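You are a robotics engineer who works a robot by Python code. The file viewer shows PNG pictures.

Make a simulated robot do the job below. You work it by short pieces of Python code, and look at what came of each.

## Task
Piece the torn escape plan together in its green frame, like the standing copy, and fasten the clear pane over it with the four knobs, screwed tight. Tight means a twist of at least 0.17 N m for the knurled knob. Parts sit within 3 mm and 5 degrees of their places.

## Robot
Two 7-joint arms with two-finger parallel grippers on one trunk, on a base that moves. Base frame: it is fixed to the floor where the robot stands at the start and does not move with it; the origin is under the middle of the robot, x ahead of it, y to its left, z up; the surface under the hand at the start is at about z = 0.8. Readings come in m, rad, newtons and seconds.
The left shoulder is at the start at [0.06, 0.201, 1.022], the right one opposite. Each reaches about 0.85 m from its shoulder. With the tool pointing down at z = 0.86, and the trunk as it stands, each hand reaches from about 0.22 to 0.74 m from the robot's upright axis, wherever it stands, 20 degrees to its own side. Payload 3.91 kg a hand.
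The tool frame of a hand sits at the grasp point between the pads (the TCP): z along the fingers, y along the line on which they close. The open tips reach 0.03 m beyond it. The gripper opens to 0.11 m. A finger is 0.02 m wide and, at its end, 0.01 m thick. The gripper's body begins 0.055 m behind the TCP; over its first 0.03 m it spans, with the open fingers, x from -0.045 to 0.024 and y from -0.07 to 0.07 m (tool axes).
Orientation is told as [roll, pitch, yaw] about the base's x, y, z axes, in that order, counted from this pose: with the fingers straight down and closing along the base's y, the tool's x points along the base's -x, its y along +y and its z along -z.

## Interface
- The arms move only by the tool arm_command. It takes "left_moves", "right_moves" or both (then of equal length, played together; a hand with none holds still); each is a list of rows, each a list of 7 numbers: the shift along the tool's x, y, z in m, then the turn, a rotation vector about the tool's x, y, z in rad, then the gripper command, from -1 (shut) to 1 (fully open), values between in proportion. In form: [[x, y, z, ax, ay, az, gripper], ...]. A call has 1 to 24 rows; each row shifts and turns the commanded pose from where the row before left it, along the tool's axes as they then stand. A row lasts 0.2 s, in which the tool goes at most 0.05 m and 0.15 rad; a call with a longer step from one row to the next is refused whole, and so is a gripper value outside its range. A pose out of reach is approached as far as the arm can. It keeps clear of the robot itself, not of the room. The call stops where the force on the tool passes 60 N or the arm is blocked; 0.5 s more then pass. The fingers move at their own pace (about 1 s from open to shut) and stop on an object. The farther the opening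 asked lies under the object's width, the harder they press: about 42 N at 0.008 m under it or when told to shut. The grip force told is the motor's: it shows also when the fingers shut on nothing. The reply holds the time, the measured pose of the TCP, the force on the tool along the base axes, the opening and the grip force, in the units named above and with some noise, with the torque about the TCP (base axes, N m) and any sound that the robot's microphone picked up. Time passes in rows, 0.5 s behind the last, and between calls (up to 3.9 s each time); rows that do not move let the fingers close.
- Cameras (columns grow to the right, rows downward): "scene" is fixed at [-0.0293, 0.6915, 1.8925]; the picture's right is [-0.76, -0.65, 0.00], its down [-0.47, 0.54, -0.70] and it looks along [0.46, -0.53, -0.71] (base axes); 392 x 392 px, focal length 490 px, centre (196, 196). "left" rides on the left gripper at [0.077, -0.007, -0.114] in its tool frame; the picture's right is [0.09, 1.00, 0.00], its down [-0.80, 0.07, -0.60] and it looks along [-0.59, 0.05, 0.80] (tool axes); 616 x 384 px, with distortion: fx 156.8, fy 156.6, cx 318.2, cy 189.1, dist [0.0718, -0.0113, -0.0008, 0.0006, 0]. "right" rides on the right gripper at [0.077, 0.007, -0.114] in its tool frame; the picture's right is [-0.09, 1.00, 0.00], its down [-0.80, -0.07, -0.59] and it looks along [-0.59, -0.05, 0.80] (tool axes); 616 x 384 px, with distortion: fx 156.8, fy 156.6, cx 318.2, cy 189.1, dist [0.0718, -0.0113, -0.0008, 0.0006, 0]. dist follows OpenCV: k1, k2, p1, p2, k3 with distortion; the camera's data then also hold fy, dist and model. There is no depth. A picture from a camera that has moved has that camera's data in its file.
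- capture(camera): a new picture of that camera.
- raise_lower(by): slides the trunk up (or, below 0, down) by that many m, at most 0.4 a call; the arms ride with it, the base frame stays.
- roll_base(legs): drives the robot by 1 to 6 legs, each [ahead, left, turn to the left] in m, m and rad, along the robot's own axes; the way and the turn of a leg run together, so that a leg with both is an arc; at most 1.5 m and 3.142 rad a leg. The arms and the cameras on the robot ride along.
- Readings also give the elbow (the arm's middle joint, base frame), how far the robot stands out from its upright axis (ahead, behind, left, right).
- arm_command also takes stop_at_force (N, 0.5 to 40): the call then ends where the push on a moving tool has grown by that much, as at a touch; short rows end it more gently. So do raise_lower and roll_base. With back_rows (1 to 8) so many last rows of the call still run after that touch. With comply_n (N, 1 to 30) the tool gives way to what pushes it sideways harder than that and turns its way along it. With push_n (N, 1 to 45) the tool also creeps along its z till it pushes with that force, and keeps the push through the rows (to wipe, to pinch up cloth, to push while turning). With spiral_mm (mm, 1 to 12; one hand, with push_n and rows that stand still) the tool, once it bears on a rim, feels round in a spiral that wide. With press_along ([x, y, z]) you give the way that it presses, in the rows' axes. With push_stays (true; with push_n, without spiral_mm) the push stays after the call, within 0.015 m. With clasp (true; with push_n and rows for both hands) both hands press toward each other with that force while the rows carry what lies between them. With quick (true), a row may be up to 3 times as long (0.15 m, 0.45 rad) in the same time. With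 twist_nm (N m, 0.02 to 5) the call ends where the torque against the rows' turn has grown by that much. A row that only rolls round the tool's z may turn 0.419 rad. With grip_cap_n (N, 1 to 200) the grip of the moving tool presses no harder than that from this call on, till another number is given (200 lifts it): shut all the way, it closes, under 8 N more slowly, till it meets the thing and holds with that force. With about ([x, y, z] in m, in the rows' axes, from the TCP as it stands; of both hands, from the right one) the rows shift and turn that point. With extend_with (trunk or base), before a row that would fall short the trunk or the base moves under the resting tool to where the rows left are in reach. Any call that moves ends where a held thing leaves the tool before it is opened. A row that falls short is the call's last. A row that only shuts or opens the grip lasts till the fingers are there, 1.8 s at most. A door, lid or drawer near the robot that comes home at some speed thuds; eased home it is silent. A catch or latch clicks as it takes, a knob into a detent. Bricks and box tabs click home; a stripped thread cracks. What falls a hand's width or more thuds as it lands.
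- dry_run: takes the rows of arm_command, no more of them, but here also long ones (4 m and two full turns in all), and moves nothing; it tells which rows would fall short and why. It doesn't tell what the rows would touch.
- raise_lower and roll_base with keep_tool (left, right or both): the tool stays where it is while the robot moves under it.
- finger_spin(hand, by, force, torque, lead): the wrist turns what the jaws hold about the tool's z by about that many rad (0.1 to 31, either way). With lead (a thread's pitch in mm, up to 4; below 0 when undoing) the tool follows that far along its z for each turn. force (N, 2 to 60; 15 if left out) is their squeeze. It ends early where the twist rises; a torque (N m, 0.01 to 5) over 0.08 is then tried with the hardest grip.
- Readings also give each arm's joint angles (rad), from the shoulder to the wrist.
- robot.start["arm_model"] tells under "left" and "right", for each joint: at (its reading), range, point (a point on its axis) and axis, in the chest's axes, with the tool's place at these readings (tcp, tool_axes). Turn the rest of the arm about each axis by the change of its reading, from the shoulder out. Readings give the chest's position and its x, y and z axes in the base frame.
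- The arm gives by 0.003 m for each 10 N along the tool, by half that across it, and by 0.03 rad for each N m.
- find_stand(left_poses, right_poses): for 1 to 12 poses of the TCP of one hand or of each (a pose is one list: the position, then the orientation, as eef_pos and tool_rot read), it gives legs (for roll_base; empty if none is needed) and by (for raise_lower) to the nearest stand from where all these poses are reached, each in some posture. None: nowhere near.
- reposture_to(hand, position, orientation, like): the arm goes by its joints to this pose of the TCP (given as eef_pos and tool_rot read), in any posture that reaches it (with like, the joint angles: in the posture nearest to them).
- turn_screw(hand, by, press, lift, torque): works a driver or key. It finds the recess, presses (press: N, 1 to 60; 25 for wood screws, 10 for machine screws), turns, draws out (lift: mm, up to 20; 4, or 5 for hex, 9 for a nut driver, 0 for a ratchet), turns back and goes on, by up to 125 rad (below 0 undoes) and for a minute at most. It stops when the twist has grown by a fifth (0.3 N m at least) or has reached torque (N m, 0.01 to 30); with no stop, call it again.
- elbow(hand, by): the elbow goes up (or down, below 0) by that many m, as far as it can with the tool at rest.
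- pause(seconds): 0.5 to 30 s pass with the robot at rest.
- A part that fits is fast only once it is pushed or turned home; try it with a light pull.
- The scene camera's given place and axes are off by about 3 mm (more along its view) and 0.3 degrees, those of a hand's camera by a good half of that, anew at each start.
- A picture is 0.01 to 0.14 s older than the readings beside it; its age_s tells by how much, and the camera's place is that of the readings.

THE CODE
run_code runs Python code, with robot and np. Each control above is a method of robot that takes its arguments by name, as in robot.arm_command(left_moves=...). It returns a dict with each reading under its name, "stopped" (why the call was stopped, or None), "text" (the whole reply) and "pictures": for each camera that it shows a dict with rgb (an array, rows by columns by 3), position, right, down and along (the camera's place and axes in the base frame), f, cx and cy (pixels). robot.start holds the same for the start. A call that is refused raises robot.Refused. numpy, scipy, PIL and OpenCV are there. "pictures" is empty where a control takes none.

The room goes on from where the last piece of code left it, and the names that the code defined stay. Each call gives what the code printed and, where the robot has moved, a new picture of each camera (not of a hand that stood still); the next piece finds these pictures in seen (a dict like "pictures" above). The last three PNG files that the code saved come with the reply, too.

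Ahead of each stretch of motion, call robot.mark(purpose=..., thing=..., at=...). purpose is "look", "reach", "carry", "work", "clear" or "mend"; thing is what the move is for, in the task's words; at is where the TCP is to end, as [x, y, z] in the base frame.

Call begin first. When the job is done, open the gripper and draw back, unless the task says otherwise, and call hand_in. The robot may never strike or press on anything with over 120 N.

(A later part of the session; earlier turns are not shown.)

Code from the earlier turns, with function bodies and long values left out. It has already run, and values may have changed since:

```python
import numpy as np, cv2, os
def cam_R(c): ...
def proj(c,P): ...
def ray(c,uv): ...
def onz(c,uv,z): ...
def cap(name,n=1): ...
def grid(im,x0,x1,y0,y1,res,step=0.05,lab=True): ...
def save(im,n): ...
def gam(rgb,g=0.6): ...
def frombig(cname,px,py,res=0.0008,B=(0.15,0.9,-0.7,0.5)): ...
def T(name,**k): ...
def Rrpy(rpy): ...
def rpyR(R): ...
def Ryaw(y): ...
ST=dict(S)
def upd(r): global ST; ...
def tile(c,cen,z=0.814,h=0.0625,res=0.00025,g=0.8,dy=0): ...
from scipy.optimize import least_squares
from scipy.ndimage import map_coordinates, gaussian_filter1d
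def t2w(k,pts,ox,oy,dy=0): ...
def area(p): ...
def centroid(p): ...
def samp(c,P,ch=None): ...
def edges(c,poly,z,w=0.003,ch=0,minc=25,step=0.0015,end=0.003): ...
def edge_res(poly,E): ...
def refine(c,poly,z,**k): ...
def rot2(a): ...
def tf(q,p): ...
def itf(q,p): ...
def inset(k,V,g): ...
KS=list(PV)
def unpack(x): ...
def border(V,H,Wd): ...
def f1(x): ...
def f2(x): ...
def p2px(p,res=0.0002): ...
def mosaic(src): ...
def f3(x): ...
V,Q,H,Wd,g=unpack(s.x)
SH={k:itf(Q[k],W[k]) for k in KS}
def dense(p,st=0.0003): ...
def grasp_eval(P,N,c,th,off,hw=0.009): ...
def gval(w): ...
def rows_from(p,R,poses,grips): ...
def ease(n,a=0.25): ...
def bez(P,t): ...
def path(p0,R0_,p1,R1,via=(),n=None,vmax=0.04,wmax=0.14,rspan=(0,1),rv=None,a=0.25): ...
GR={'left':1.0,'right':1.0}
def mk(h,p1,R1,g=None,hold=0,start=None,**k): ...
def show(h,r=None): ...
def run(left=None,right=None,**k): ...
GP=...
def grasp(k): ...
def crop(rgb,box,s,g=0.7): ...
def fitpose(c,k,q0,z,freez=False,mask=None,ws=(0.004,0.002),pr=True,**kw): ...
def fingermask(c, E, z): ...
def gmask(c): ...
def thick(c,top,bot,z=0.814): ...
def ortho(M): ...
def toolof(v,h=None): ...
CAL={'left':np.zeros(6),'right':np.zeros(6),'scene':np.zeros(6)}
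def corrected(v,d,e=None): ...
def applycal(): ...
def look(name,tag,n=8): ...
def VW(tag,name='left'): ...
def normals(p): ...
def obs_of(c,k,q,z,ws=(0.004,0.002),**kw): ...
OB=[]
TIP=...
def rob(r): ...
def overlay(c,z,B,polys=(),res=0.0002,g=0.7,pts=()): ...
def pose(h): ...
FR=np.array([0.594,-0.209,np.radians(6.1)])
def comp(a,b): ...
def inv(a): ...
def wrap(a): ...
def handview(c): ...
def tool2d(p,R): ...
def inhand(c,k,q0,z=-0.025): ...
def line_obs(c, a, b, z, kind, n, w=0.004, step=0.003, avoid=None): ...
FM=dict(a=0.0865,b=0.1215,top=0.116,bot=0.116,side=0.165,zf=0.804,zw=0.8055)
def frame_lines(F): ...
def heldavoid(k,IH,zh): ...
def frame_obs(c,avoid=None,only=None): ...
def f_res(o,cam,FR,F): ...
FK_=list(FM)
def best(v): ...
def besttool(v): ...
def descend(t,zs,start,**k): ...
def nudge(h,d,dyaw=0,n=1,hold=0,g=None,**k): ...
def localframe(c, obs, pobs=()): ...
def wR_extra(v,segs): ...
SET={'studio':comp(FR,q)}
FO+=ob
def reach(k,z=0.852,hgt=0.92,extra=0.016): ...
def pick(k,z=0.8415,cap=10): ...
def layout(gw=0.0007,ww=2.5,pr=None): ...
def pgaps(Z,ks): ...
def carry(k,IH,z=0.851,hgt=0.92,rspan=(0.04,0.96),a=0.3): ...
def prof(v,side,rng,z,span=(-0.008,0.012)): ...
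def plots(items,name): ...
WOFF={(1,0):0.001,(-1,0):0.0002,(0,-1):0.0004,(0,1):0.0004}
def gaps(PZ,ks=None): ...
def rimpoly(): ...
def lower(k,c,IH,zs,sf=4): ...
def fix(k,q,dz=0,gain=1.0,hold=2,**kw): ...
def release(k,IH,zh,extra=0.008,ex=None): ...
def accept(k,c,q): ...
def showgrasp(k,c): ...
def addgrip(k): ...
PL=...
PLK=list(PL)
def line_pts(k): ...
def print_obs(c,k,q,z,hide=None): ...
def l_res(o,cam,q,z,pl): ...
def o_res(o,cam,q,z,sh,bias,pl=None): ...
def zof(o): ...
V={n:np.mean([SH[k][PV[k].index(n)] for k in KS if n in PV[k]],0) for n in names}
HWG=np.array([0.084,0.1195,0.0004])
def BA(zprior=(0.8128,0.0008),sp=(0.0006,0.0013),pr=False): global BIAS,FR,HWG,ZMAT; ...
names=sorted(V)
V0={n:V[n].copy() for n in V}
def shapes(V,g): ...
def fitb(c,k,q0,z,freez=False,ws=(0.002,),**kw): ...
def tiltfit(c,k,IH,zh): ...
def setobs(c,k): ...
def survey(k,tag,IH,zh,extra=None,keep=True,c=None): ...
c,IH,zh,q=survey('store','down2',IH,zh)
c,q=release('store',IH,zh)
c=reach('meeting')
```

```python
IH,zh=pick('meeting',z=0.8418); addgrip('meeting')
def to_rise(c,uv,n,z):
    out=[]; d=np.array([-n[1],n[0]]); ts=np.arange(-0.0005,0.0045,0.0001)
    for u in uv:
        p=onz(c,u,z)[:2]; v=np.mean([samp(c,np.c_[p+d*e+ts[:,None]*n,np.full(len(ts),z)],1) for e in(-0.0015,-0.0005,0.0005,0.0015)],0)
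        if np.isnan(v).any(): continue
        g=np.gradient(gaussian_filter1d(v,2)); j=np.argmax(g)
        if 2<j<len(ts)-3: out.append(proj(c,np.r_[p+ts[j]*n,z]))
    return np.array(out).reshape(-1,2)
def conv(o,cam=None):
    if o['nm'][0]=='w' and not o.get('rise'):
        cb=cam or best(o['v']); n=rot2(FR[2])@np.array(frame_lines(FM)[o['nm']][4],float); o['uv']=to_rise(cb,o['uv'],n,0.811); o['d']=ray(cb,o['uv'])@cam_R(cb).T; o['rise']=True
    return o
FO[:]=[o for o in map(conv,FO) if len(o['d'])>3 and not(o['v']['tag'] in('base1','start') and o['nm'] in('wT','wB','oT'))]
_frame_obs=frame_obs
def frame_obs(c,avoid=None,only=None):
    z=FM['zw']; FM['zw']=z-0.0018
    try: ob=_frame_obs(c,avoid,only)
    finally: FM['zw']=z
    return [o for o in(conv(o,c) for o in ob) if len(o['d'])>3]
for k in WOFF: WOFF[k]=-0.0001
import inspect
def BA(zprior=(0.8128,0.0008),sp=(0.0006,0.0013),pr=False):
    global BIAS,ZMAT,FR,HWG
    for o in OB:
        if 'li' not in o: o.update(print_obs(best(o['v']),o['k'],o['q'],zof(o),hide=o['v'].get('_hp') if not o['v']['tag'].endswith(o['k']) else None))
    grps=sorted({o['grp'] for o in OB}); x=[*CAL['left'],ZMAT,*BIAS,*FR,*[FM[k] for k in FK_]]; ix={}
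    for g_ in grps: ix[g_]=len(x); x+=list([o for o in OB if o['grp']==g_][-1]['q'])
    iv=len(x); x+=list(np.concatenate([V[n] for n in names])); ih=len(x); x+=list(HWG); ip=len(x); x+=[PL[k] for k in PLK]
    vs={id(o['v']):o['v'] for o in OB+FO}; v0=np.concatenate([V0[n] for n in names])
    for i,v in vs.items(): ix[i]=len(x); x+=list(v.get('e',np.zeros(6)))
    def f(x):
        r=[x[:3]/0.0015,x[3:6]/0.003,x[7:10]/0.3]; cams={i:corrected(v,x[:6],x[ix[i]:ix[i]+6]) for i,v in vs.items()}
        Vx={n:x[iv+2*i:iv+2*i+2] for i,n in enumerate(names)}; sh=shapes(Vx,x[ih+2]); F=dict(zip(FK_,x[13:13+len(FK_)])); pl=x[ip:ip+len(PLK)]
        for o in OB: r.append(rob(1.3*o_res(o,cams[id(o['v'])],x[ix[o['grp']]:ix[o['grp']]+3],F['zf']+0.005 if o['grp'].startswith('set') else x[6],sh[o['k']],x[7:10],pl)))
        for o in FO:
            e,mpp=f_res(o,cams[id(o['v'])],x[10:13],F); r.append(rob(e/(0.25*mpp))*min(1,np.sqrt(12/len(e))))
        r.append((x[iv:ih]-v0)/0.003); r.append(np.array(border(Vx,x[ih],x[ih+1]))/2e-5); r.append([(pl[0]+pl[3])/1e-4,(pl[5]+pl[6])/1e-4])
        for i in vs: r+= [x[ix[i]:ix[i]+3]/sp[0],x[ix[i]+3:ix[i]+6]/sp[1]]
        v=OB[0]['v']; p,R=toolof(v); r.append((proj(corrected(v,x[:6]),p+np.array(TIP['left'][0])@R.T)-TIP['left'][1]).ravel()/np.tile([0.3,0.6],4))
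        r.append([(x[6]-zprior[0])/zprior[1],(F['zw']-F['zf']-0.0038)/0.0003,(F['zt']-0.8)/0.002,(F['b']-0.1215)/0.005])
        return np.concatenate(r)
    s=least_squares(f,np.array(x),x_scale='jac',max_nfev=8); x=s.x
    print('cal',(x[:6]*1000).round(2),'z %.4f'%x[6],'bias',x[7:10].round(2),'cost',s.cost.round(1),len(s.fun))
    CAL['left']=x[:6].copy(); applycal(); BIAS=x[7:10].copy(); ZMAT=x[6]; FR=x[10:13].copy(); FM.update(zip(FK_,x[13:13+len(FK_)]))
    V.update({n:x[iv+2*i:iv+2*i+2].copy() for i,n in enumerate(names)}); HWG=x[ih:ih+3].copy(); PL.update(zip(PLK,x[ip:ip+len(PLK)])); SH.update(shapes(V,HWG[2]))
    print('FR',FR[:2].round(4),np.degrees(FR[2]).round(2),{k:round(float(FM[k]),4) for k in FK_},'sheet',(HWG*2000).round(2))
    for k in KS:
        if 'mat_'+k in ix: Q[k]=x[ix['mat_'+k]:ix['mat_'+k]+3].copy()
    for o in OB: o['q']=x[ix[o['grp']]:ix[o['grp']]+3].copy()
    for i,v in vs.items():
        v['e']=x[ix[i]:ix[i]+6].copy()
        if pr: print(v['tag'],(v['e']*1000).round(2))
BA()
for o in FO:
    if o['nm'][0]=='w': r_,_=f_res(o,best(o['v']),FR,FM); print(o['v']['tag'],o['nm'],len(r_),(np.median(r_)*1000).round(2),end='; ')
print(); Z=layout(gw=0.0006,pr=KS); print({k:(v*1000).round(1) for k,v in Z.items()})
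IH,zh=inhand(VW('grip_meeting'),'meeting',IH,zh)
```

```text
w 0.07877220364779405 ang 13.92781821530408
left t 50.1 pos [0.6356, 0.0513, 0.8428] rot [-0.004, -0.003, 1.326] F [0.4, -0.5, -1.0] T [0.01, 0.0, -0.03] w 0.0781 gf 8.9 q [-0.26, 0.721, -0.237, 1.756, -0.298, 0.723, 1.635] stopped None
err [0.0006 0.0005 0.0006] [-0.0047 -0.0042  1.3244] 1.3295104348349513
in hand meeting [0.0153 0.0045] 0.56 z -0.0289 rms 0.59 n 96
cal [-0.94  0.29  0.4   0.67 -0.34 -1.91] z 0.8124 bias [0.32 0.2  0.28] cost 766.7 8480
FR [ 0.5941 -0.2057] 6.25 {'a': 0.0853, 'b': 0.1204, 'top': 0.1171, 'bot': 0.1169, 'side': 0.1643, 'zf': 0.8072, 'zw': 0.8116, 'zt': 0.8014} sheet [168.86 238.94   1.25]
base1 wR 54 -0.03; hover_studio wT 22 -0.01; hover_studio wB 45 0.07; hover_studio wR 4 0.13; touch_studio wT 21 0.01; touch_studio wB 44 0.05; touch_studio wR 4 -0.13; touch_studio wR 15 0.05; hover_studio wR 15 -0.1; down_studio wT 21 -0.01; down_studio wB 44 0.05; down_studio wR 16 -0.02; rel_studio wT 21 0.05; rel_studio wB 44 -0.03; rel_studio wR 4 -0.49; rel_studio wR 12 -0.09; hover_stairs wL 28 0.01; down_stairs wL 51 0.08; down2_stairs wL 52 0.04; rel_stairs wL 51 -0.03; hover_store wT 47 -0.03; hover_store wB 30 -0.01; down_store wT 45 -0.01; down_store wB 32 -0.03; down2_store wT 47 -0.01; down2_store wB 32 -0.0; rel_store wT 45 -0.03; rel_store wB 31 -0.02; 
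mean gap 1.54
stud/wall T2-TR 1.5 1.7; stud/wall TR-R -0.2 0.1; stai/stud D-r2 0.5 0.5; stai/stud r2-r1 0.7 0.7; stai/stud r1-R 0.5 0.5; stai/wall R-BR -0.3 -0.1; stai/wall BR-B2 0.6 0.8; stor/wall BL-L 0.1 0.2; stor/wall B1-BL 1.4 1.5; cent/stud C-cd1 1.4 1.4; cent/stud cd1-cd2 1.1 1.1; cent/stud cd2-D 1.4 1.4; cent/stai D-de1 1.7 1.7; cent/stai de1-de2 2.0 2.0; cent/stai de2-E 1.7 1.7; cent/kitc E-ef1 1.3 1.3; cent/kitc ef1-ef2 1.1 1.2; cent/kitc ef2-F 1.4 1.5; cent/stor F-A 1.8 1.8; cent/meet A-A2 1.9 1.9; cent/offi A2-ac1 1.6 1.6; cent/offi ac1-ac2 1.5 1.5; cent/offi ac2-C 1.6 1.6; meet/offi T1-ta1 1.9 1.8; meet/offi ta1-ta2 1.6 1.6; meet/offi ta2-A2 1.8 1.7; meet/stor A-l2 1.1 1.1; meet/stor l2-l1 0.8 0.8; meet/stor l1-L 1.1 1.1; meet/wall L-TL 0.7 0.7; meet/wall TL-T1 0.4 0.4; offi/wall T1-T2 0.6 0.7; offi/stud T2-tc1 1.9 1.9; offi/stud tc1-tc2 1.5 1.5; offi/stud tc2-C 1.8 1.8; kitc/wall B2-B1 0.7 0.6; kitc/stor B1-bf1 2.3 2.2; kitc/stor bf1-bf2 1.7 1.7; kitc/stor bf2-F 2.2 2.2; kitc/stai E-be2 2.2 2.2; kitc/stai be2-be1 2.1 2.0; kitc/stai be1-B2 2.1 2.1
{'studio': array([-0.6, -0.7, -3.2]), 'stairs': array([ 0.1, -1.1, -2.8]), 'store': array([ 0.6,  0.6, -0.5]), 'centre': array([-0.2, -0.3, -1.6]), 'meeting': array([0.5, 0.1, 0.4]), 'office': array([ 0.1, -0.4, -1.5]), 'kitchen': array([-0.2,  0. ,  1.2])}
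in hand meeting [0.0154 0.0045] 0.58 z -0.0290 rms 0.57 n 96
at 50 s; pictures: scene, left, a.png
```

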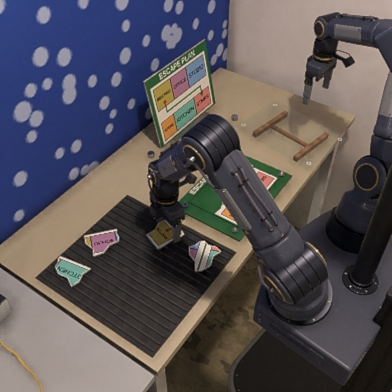

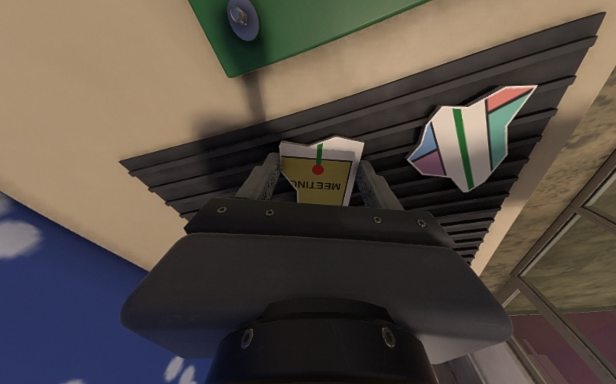

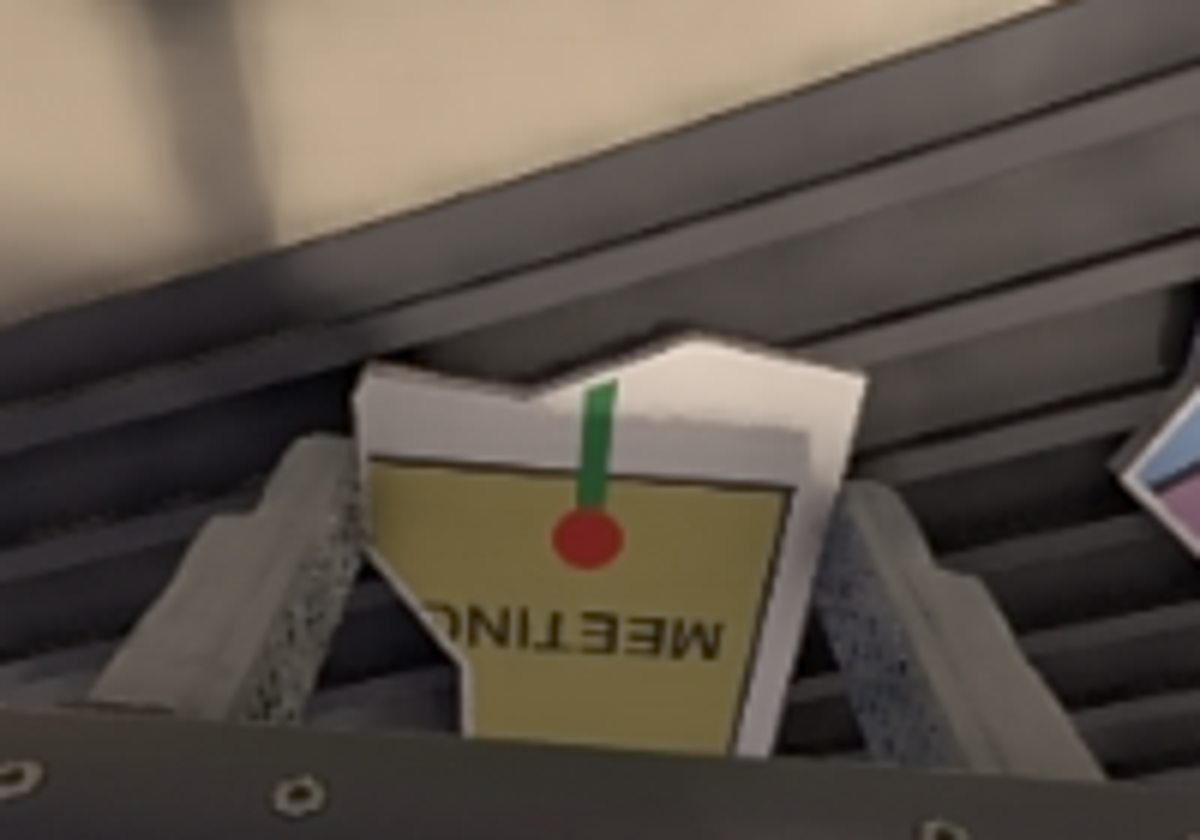

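```python
for k in WOFF: WOFF[k]=0.0002 if k[1]==0 else 0.0003
Z=layout(gw=0.0007)
def heldavoid(k,IH,zh):
    def f(c,P):
        if '_hp' not in c: c['_hp']=proj(handview(c),np.c_[tf(IH,SH[k]),np.full(len(SH[k]),zh)]).astype(np.float32)
        if any(cv2.pointPolygonTest((tf(SET[j],SH[j])*1000).astype(np.float32),(P[0]*1000,P[1]*1000),True)>-7 for j in SET): return True
        return cv2.pointPolygonTest(c['_hp'],tuple(map(float,proj(c,P))),True)>-5
    return f
carry('meeting',IH,z=0.8495,hgt=0.91)
c,IH,zh,q=survey('meeting','hover',IH,zh)
BA(); Z=layout(gw=0.0007,pr=['meeting','store'])
c,IH,zh,q=survey('meeting','hover',IH,zh,c=c)
```

```text
mean gap 1.63
[ 0.60855919 -0.12286151  0.8495    ] 5.6960615768689085 -70.18659549727701 13 every row is in reach
left t 53.1 pos [0.6098, -0.1228, 0.8507] rot [-0.003, 0.008, 0.102] F [0.1, -0.1, 0.3] T [-0.04, -0.01, 0.0] w 0.0781 gf 9.5 q [-0.422, 0.873, 0.07, 1.653, -0.487, 0.845, 0.948] stopped None
err [0.0009 0.0008 0.0013] [-0.0031  0.0069  0.1016] 0.09941502891270253
in hand meeting [0.0154 0.0046] 0.55 z -0.0292 rms 0.68 n 91
tilt deg [-0.38 -0.39] z -0.0292
view err [-0.56  0.62  0.89  0.7  -1.22  2.31] [('oT', 20, -0.95), ('oL', 41, -0.31), ('oR', 44, -0.75)]
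view err [-0.54  0.62  0.9   0.82 -1.3   2.29] [('oT', 20, -0.92), ('oL', 41, -0.31), ('oR', 43, -0.79)]
set pieces seen [('studio', 115, 46, 0.96), ('stairs', 89, 23, 1.17), ('store', 106, 52, 1.12)]
tool [ 0.6101 -0.1219  0.8504] underside 0.8163 off target mm [1.47 0.71] deg -0.08
meet/stor A-l2 2.6 2.6; meet/stor l2-l1 2.7 2.7; meet/stor l1-L 2.6 2.6; meet/wall L-TL 0.1 0.2; meet/wall TL-T1 -1.0 -0.9
cal [-0.71  0.28  0.34  0.54 -1.17 -2.23] z 0.8124 bias [0.33 0.19 0.3 ] cost 878.1 9021
FR [ 0.5941 -0.2057] 6.24 {'a': 0.0857, 'b': 0.1209, 'top': 0.1173, 'bot': 0.1172, 'side': 0.1641, 'zf': 0.8072, 'zw': 0.8112, 'zt': 0.8008} sheet [168.86 238.69   1.25]
mean gap 2.08
stor/wall BL-L 1.0 0.9; stor/wall B1-BL 1.9 1.9; cent/stor F-A 2.1 2.1; cent/meet A-A2 2.6 2.6; meet/offi T1-ta1 2.4 2.3; meet/offi ta1-ta2 2.1 2.0; meet/offi ta2-A2 2.3 2.2; meet/stor A-l2 1.8 1.8; meet/stor l2-l1 1.8 1.8; meet/stor l1-L 1.8 1.8; meet/wall L-TL 0.9 0.8; meet/wall TL-T1 0.6 0.6; kitc/stor B1-bf1 2.5 2.5; kitc/stor bf1-bf2 1.9 1.9; kitc/stor bf2-F 2.5 2.5
in hand meeting [0.0154 0.0046] 0.54 z -0.0291 rms 0.65 n 90
tilt deg [-0.42 -0.41] z -0.0292
view err [-0.23  0.09  0.79 -0.94 -1.09  0.  ] [('oT', 20, -0.55), ('oL', 41, -0.01), ('oR', 44, -0.28)]
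view err [-0.23  0.08  0.79 -1.01 -1.07 -0.  ] [('oT', 20, -0.54), ('oL', 41, 0.0), ('oR', 44, -0.3)]
set pieces seen [('studio', 115, 46, 0.43), ('stairs', 86, 24, 0.36), ('store', 107, 52, 0.44)]
tool [ 0.6097 -0.1216  0.8503] underside 0.8162 off target mm [0.8  0.57] deg 0.04
meet/stor A-l2 2.6 2.6; meet/stor l2-l1 2.7 2.7; meet/stor l1-L 2.5 2.5; meet/wall L-TL 0.3 0.2; meet/wall TL-T1 -0.2 -0.2
at 53 s; pictures: scene, left, a.png
```

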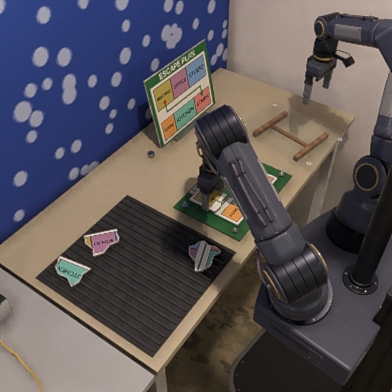

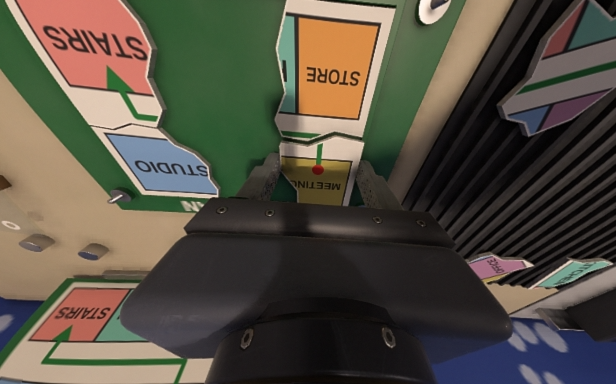

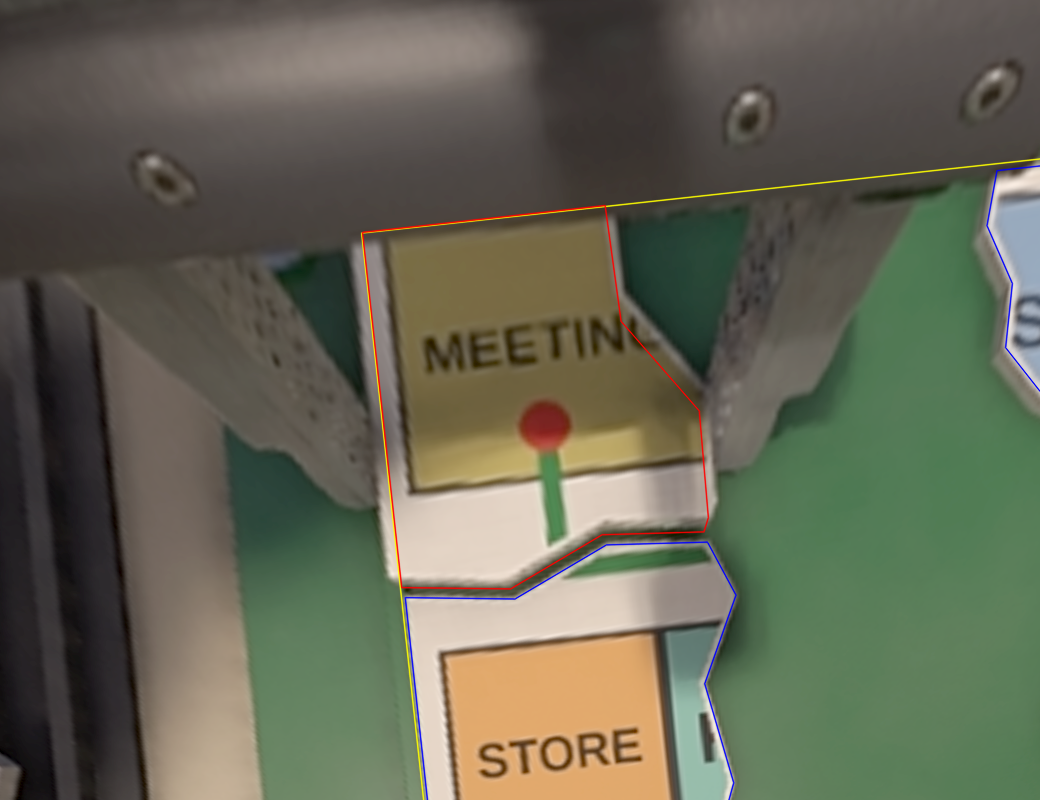

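```python
def setdown(k,c,q,under=0.8106):
    p,R=besttool(c); a=comp(comp(FR,q),inv(IH)); b=comp(comp(FR,Z[k]),inv(IH)); d=(b-a)[:2]; dy=wrap(b[2]-a[2]); dz=under-(p[2]+zh-0.005)
    print('move',(d*1000).round(2),round(dz*1000,1),round(np.degrees(dy),2)); g=GR['left']
    rows=[[*map(float,R.T@np.r_[d,dz*0.4]),*map(float,R.T@[0,0,dy]),g],[*map(float,R.T@[0,0,dz*0.35]),0,0,0,g],[*map(float,R.T@[0,0,dz*0.25]),0,0,0,g]]+[[0]*6+[g]]*2
    ST.pop('left_mean force',None); run(rows); print('mean force',ST.get('left_mean force'))
Z=layout(gw=0.0011,pr=['meeting'])
setdown('meeting',c,q)
c,IH,zh,q=survey('meeting','down',IH,zh)
```

```text
mean gap 1.92
cent/meet A-A2 2.4 2.4; meet/offi T1-ta1 2.2 2.1; meet/offi ta1-ta2 1.9 1.9; meet/offi ta2-A2 2.1 2.0; meet/stor A-l2 1.5 1.5; meet/stor l2-l1 1.4 1.4; meet/stor l1-L 1.5 1.5; meet/wall L-TL 1.2 1.2; meet/wall TL-T1 0.9 0.9
move [-1.01 -1.03] -5.6 -0.05
left t 54.2 pos [0.6096, -0.1246, 0.8442] rot [-0.003, 0.008, 0.102] F [-0.4, 1.4, 1.0] T [0.04, 0.0, 0.0] w 0.0781 gf 9.4 q [-0.414, 0.885, 0.084, 1.656, -0.508, 0.838, 0.965] stopped None
mean force [-0.31, 0.06, 0.55]
in hand meeting [0.0155 0.0046] 0.56 z -0.0292 rms 0.53 n 92
tilt deg [-0.35 -0.37] z -0.0293
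view err [-0.18  0.67 -0.15 -0.86  0.28 -2.28] [('oT', 16, -0.08), ('oL', 41, -0.09), ('oR', 42, -0.35)]
view err [-0.12  0.62 -0.14 -1.17  0.15 -2.58] [('oT', 19, -0.68), ('oL', 41, -0.11), ('oR', 42, -0.34)]
set pieces seen [('studio', 115, 45, 0.39), ('stairs', 82, 23, 0.35), ('store', 103, 52, 0.43)]
tool [ 0.6089 -0.123   0.8442] underside 0.8100 off target mm [ 0.12 -0.33] deg 0.09
meet/stor A-l2 1.7 1.7; meet/stor l2-l1 1.3 1.3; meet/stor l1-L 1.7 1.6; meet/wall L-TL 1.6 1.4; meet/wall TL-T1 0.9 0.8
at 54 s; pictures: scene, left, a.png
```

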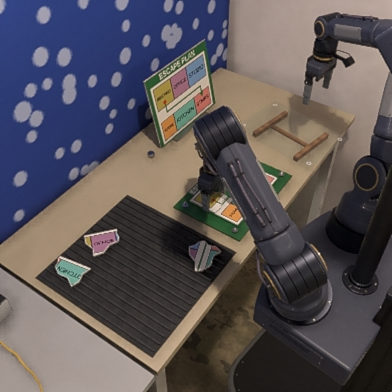

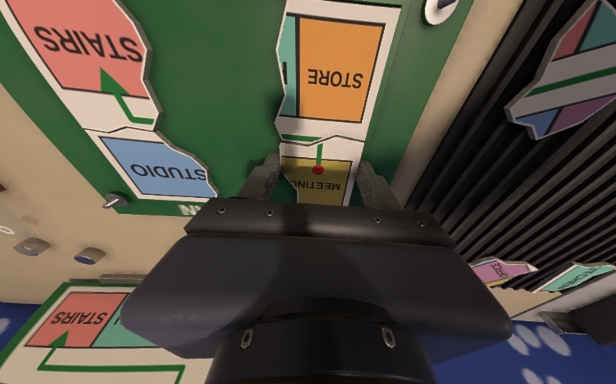

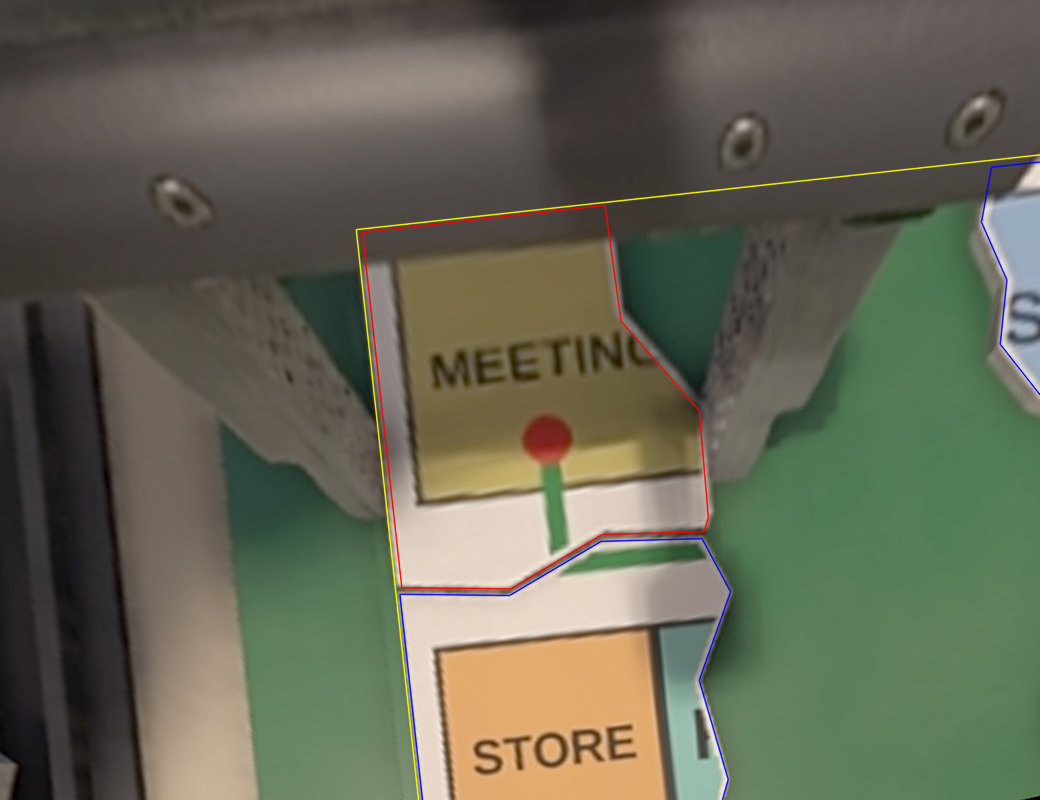

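```python
c,q=release('meeting',IH,zh)
GP['office']=(1.5,0.009)
P,N=dense(SH['office']); print(centroid(SH['office']),grasp_eval(P,N,centroid(SH['office']),np.radians(1.5),0.009)); print((SH['office']*1000).round(1))
os.remove('b.png')
```

```text
left t 55.0 pos [0.6098, -0.1248, 0.8445] rot [-0.003, 0.007, 0.099] F [-0.1, 0.8, -0.2] T [-0.02, -0.01, 0.02] w 0.0863 gf 0.0 q [-0.414, 0.885, 0.084, 1.653, -0.506, 0.841, 0.965] stopped None
in hand meeting [0.0156 0.0047] 0.58 z -0.0323 rms 0.53 n 118
tilt deg [ 0.09 -0.26] z -0.0323
view err [-0.22  0.63 -0.08 -0.86  0.04 -2.37] [('oT', 17, -0.1), ('oL', 40, -0.1), ('oR', 42, -0.3)]
view err [-0.21  0.59 -0.1  -1.23  0.1  -2.5 ] [('oT', 19, -0.6), ('oL', 40, -0.09), ('oR', 42, -0.29)]
set pieces seen [('studio', 109, 46, 0.41), ('stairs', 83, 24, 0.35), ('store', 102, 52, 0.43)]
tool [ 0.6091 -0.1232  0.8445] underside 0.8071 off target mm [ 0.42 -0.48] deg 0.10
meet/stor A-l2 2.1 2.0; meet/stor l2-l1 1.5 1.5; meet/stor l1-L 2.0 2.0; meet/wall L-TL 1.8 1.6; meet/wall TL-T1 0.6 0.4
top z 0.8121476241167483
[0.05359143 0.01217142] {'ang': np.float64(10.306018043242313), 'w': np.float64(0.09307411343133523), 'mid': array([0.06265317, 0.00993154]), 'fl': [np.float64(0.015740117837454652), np.float64(0.0034261772326822284)], 'com': np.float64(0.009755051311630465), 'u': array([-0.02617695,  0.99965732]), 't': array([0.99965732, 0.02617695])}
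[[ 84.4  57.1]
 [ 84.4 -36. ]
 [ 71.  -32. ]
 [ 55.9 -36.8]
 [ 40.6 -33.5]
 [ 33.4  -7.8]
 [ 11.8  12.1]
 [  4.7  40. ]
 [ 31.2  39.3]
 [ 55.6  56.3]]
at 55 s; pictures: scene, left, a.png
```

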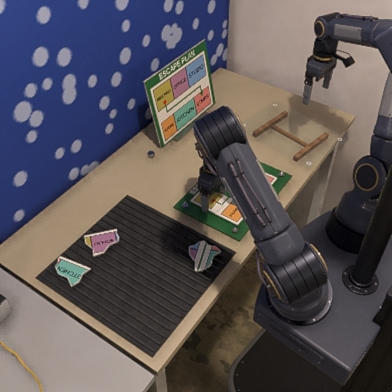

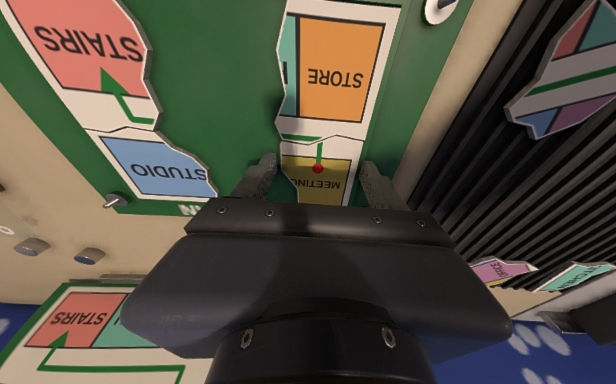

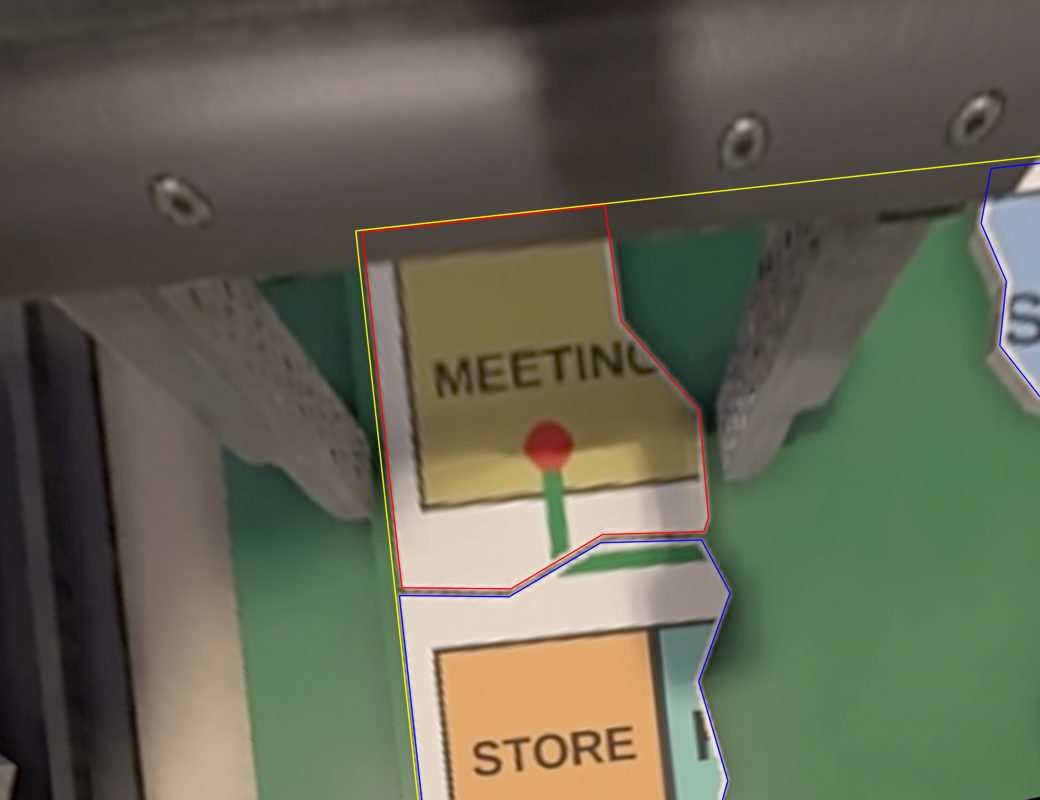

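```python
accept('meeting',c,q)
GP['office']=(1.6,0.0055)
c=reach('office',z=0.851,hgt=0.91)
BA()
showgrasp('office',c)
```

```text
13 every row is in reach
left t 58.6 pos [0.7535, 0.1999, 0.8502] rot [-0.002, -0.002, -0.558] F [0.6, -0.7, -0.3] T [-0.03, 0.03, -0.01] w 0.109 gf 0.1 q [0.297, 0.895, 0.206, 1.15, -0.565, 1.108, -0.468] stopped None
err [-0.0031  0.0011 -0.0004] [-0.0013 -0.0032 -0.559 ] -0.5626509688575111
office 171 [ 0.1 -0. ] 0.01
kitchen 136 [0.8 0.5] -0.05
cal [-0.65  0.24  0.37  0.18 -1.33 -2.6 ] z 0.8125 bias [0.33 0.19 0.28] cost 1069.8 10552
FR [ 0.594  -0.2057] 6.22 {'a': 0.0857, 'b': 0.1211, 'top': 0.1172, 'bot': 0.1171, 'side': 0.164, 'zf': 0.8072, 'zw': 0.8111, 'zt': 0.8007} sheet [168.8  238.76   1.22]
[0.7559 0.1979] -32.2 w 0.0932 ang 1.5 [0.0121 0.0058] com 0.0021 [0.7532 0.1986 0.8502]
at 59 s; pictures: scene, left, a.png
```

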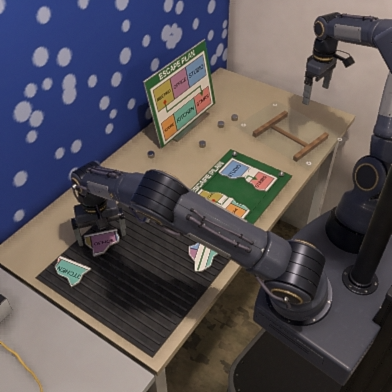

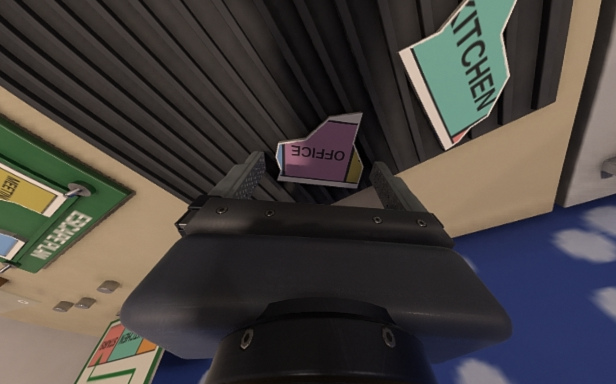

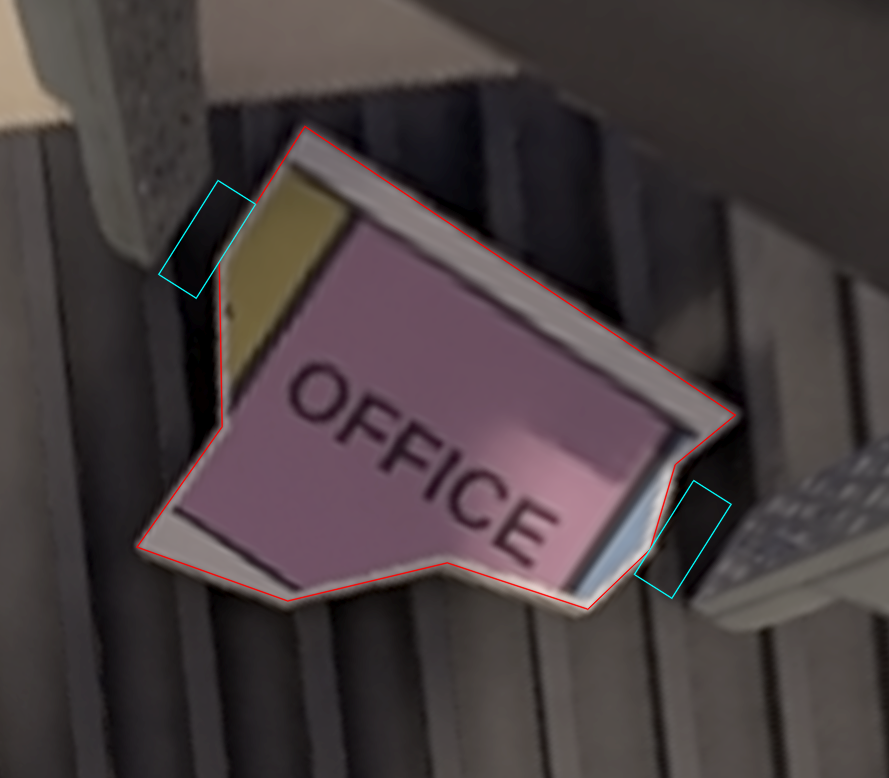

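```python
IH,zh=pick('office',z=0.8417); addgrip('office'); tiltfit(VW('grip_office'),'office',IH,zh)
Z=layout(gw=0.0013,pr=['office'])
```

```text
w 0.09322051677783764 ang 1.4611324583708905
left t 61.2 pos [0.7567, 0.197, 0.8429] rot [0.005, 0.001, -0.567] F [0.0, -0.6, 2.1] T [-0.02, 0.01, -0.03] w 0.093 gf 7.5 q [0.295, 0.916, 0.201, 1.138, -0.572, 1.1, -0.471] stopped None
err [ 0.0008 -0.0002  0.0013] [ 0.0036 -0.0007 -0.5675] -0.5627777766759823
in hand office [-0.0065  0.0023] -1.22 z -0.0302 rms 0.70 n 150
tilt deg [-0.   0.2] z -0.0301
mean gap 1.81
meet/offi T1-ta1 1.9 1.8; meet/offi ta1-ta2 1.3 1.3; meet/offi ta2-A2 1.8 1.7; cent/offi A2-ac1 1.7 1.7; cent/offi ac1-ac2 1.6 1.6; cent/offi ac2-C 1.7 1.7; offi/wall T1-T2 1.2 1.2; offi/stud T2-tc1 1.8 1.8; offi/stud tc1-tc2 1.6 1.6; offi/stud tc2-C 1.8 1.8
at 61 s; pictures: scene, left, a.png
```

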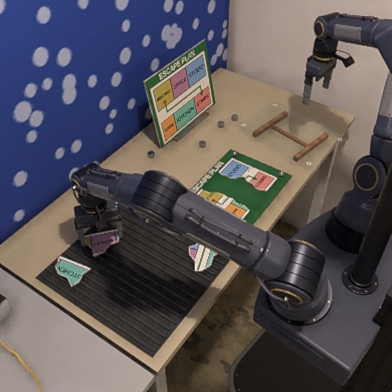

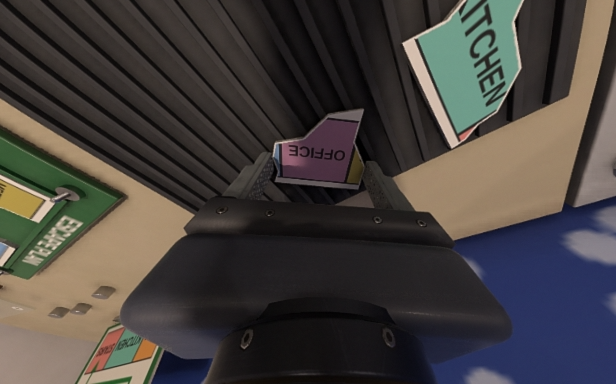

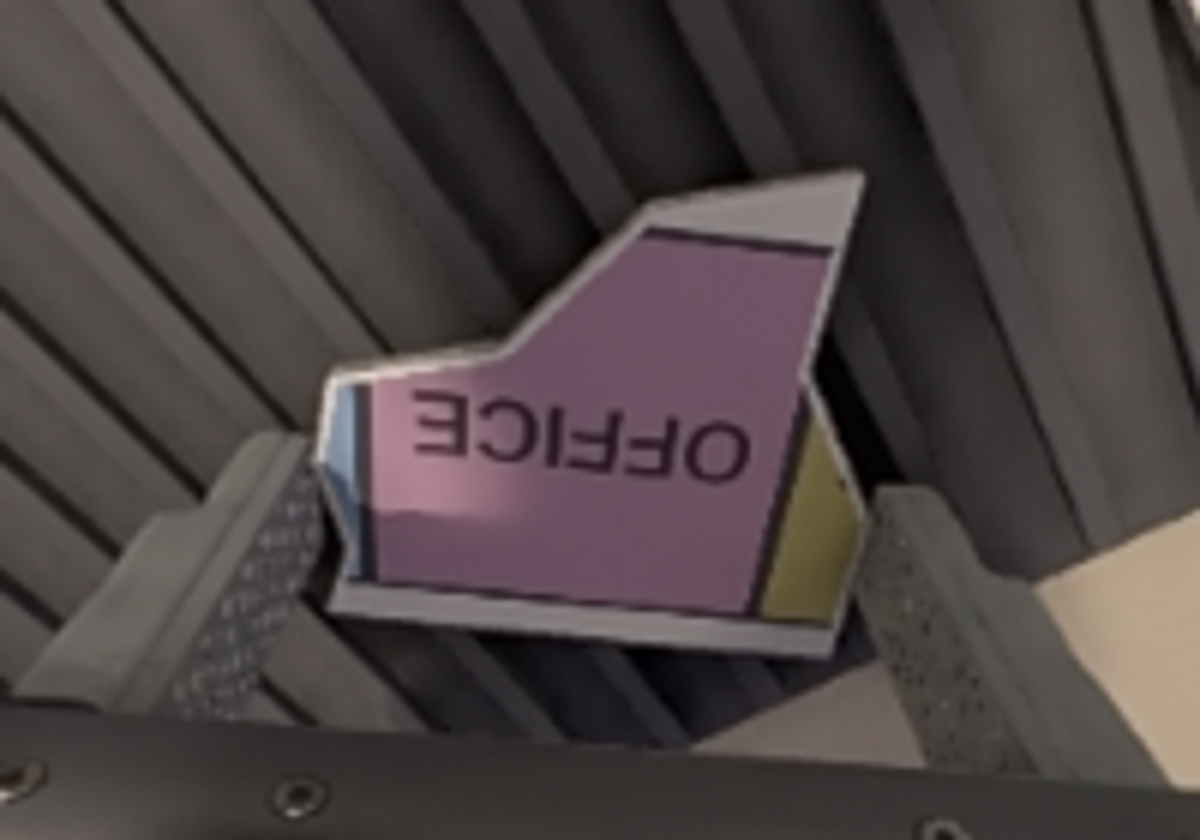

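```python
carry('office',IH,z=0.851,hgt=0.91)
c,IH,zh,q=survey('office','hover',IH,zh)
BA(); Z=layout(gw=0.0013,pr=['office'])
c,IH,zh,q=survey('office','hover',IH,zh,c=c)
```

```text
[ 0.65301657 -0.18963812  0.851     ] 7.400674433232105 39.91731105483896 15 every row is in reach
left t 64.9 pos [0.6552, -0.1917, 0.8515] rot [0.002, 0.004, 0.128] F [0.8, 0.1, -0.2] T [-0.01, -0.04, 0.04] w 0.093 gf 7.2 q [-0.501, 1.058, 0.08, 1.323, -0.438, 1.0, 0.963] stopped None
err [ 0.0017 -0.0021  0.001 ] [0.0011 0.003  0.1277] 0.12916613572806548
in hand office [-0.0064  0.0023] -1.39 z -0.0303 rms 0.95 n 140
tilt deg [-0.23  0.97] z -0.0297
view err [ 0.2  -0.55  0.49 -0.1   2.93  1.69] [('oT', 11, -0.15), ('oL', 37, -0.35), ('oR', 46, 0.41)]
view err [ 0.62 -0.56  0.78  0.7   2.41  0.85] [('oT', 8, -0.45), ('oL', 36, -0.47), ('oR', 46, 0.0)]
set pieces seen [('studio', 85, 38, 0.42), ('stairs', 48, 11, 0.46), ('store', 61, 30, 0.31), ('meeting', 56, 35, 0.38)]
tool [ 0.6539 -0.1908  0.8515] underside 0.8162 off target mm [ 0.75 -1.14] deg -0.23
meet/offi T1-ta1 3.2 3.0; meet/offi ta1-ta2 2.8 2.7; meet/offi ta2-A2 2.8 2.7; offi/wall T1-T2 0.2 0.7; offi/stud T2-tc1 0.8 0.8; offi/stud tc1-tc2 0.3 0.3; offi/stud tc2-C 0.8 0.9
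cal [-0.65  0.25  0.37  0.19 -1.22 -2.64] z 0.8125 bias [0.33 0.21 0.29] cost 1171.9 11355
FR [ 0.594  -0.2058] 6.21 {'a': 0.0858, 'b': 0.1211, 'top': 0.1172, 'bot': 0.1171, 'side': 0.164, 'zf': 0.8073, 'zw': 0.8111, 'zt': 0.8006} sheet [168.8  238.74   1.21]
mean gap 1.82
meet/offi T1-ta1 2.0 1.9; meet/offi ta1-ta2 1.4 1.3; meet/offi ta2-A2 1.8 1.7; cent/offi A2-ac1 1.7 1.7; cent/offi ac1-ac2 1.6 1.6; cent/offi ac2-C 1.7 1.7; offi/wall T1-T2 1.2 1.2; offi/stud T2-tc1 1.9 1.9; offi/stud tc1-tc2 1.6 1.6; offi/stud tc2-C 1.8 1.8
in hand office [-0.0064  0.0023] -1.38 z -0.0304 rms 0.95 n 140
tilt deg [-0.21  0.99] z -0.0298
view err [ 0.61 -0.57  0.69  0.27  2.47  0.59] [('oT', 8, -0.32), ('oL', 36, -0.3), ('oR', 46, -0.01)]
view err [ 0.61 -0.58  0.68  0.22  2.47  0.56] [('oT', 8, -0.29), ('oL', 36, -0.29), ('oR', 46, 0.0)]
set pieces seen [('studio', 85, 38, 0.41), ('stairs', 48, 11, 0.43), ('store', 61, 30, 0.28), ('meeting', 56, 35, 0.33)]
tool [ 0.6539 -0.1908  0.8516] underside 0.8163 off target mm [ 0.73 -1.13] deg -0.20
meet/offi T1-ta1 3.2 3.1; meet/offi ta1-ta2 2.8 2.7; meet/offi ta2-A2 2.8 2.7; offi/wall T1-T2 0.3 0.7; offi/stud T2-tc1 0.8 0.9; offi/stud tc1-tc2 0.3 0.4; offi/stud tc2-C 0.9 0.9
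at 65 s; pictures: scene, left, a.png
```

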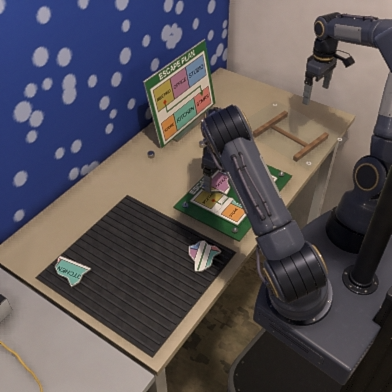

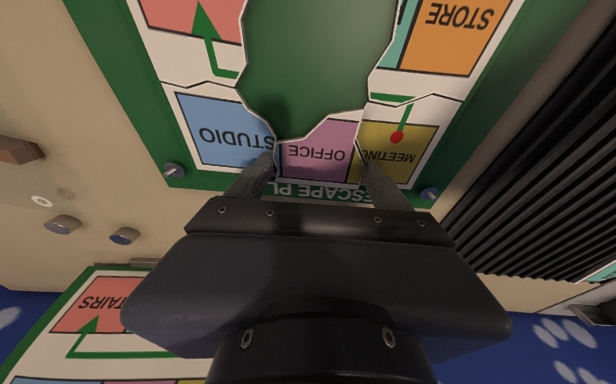

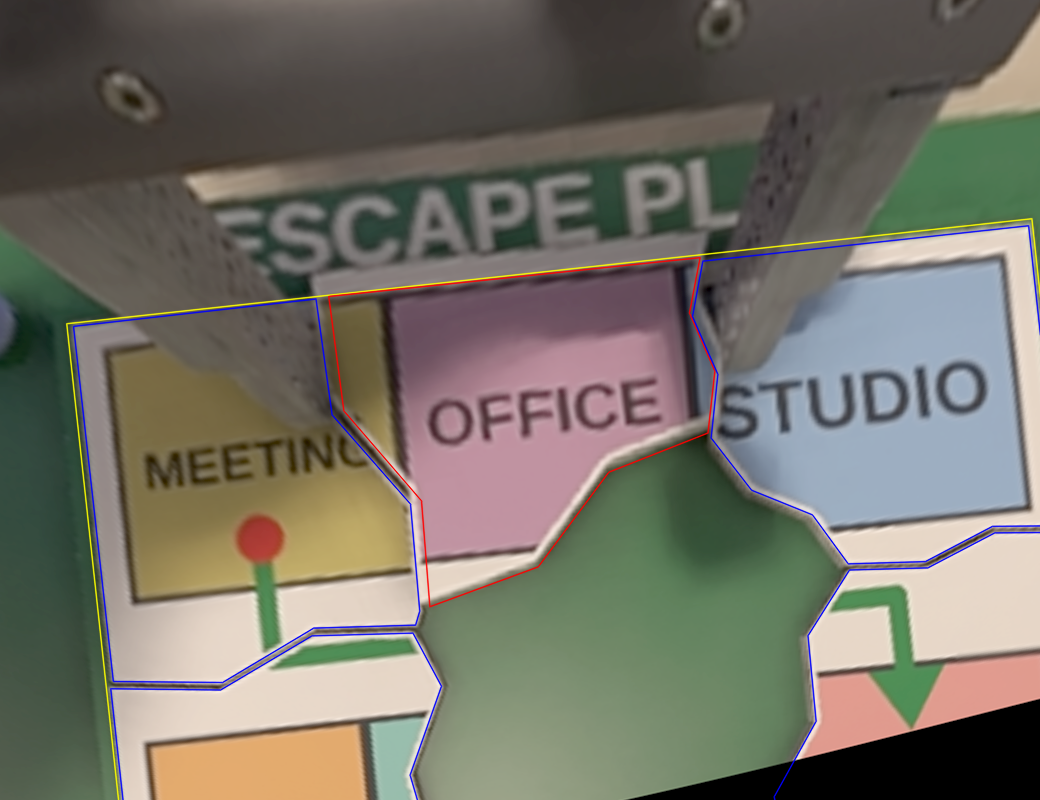

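```python
setdown('office',c,q,under=0.8108)
c,IH,zh,q=survey('office','down',IH,zh)
```

```text
move [-0.84  1.07] -5.5 0.2
left t 66.0 pos [0.6536, -0.1885, 0.8464] rot [0.006, 0.005, 0.136] F [-0.8, -0.1, 3.1] T [0.14, 0.05, 0.04] w 0.093 gf 7.9 q [-0.487, 1.063, 0.094, 1.328, -0.459, 0.997, 0.984] stopped None
mean force [-0.65, -0.1, 3.3]
in hand office [-0.0064  0.0023] -1.29 z -0.0303 rms 0.74 n 151
tilt deg [-0.01  0.54] z -0.0300
view err [-0.4  -0.74  0.1  -1.41  2.67  0.2 ] [('oT', 9, -0.12), ('oL', 35, -0.43), ('oR', 46, -0.0)]
view err [-0.41 -0.76  0.09 -1.53  2.7   0.18] [('oT', 9, -0.19), ('oL', 35, -0.4), ('oR', 45, 0.01)]
set pieces seen [('studio', 86, 39, 0.43), ('stairs', 46, 11, 0.38), ('store', 61, 30, 0.26), ('meeting', 53, 34, 0.46)]
tool [ 0.6531 -0.1887  0.8473] underside 0.8120 off target mm [0.08 1.06] deg 0.50
meet/offi T1-ta1 0.7 0.8; meet/offi ta1-ta2 0.4 0.5; meet/offi ta2-A2 1.0 1.0; offi/wall T1-T2 1.5 0.7; offi/stud T2-tc1 3.3 3.2; offi/stud tc1-tc2 2.6 2.5; offi/stud tc2-C 3.0 2.9
at 66 s; pictures: scene, left, a.png
```

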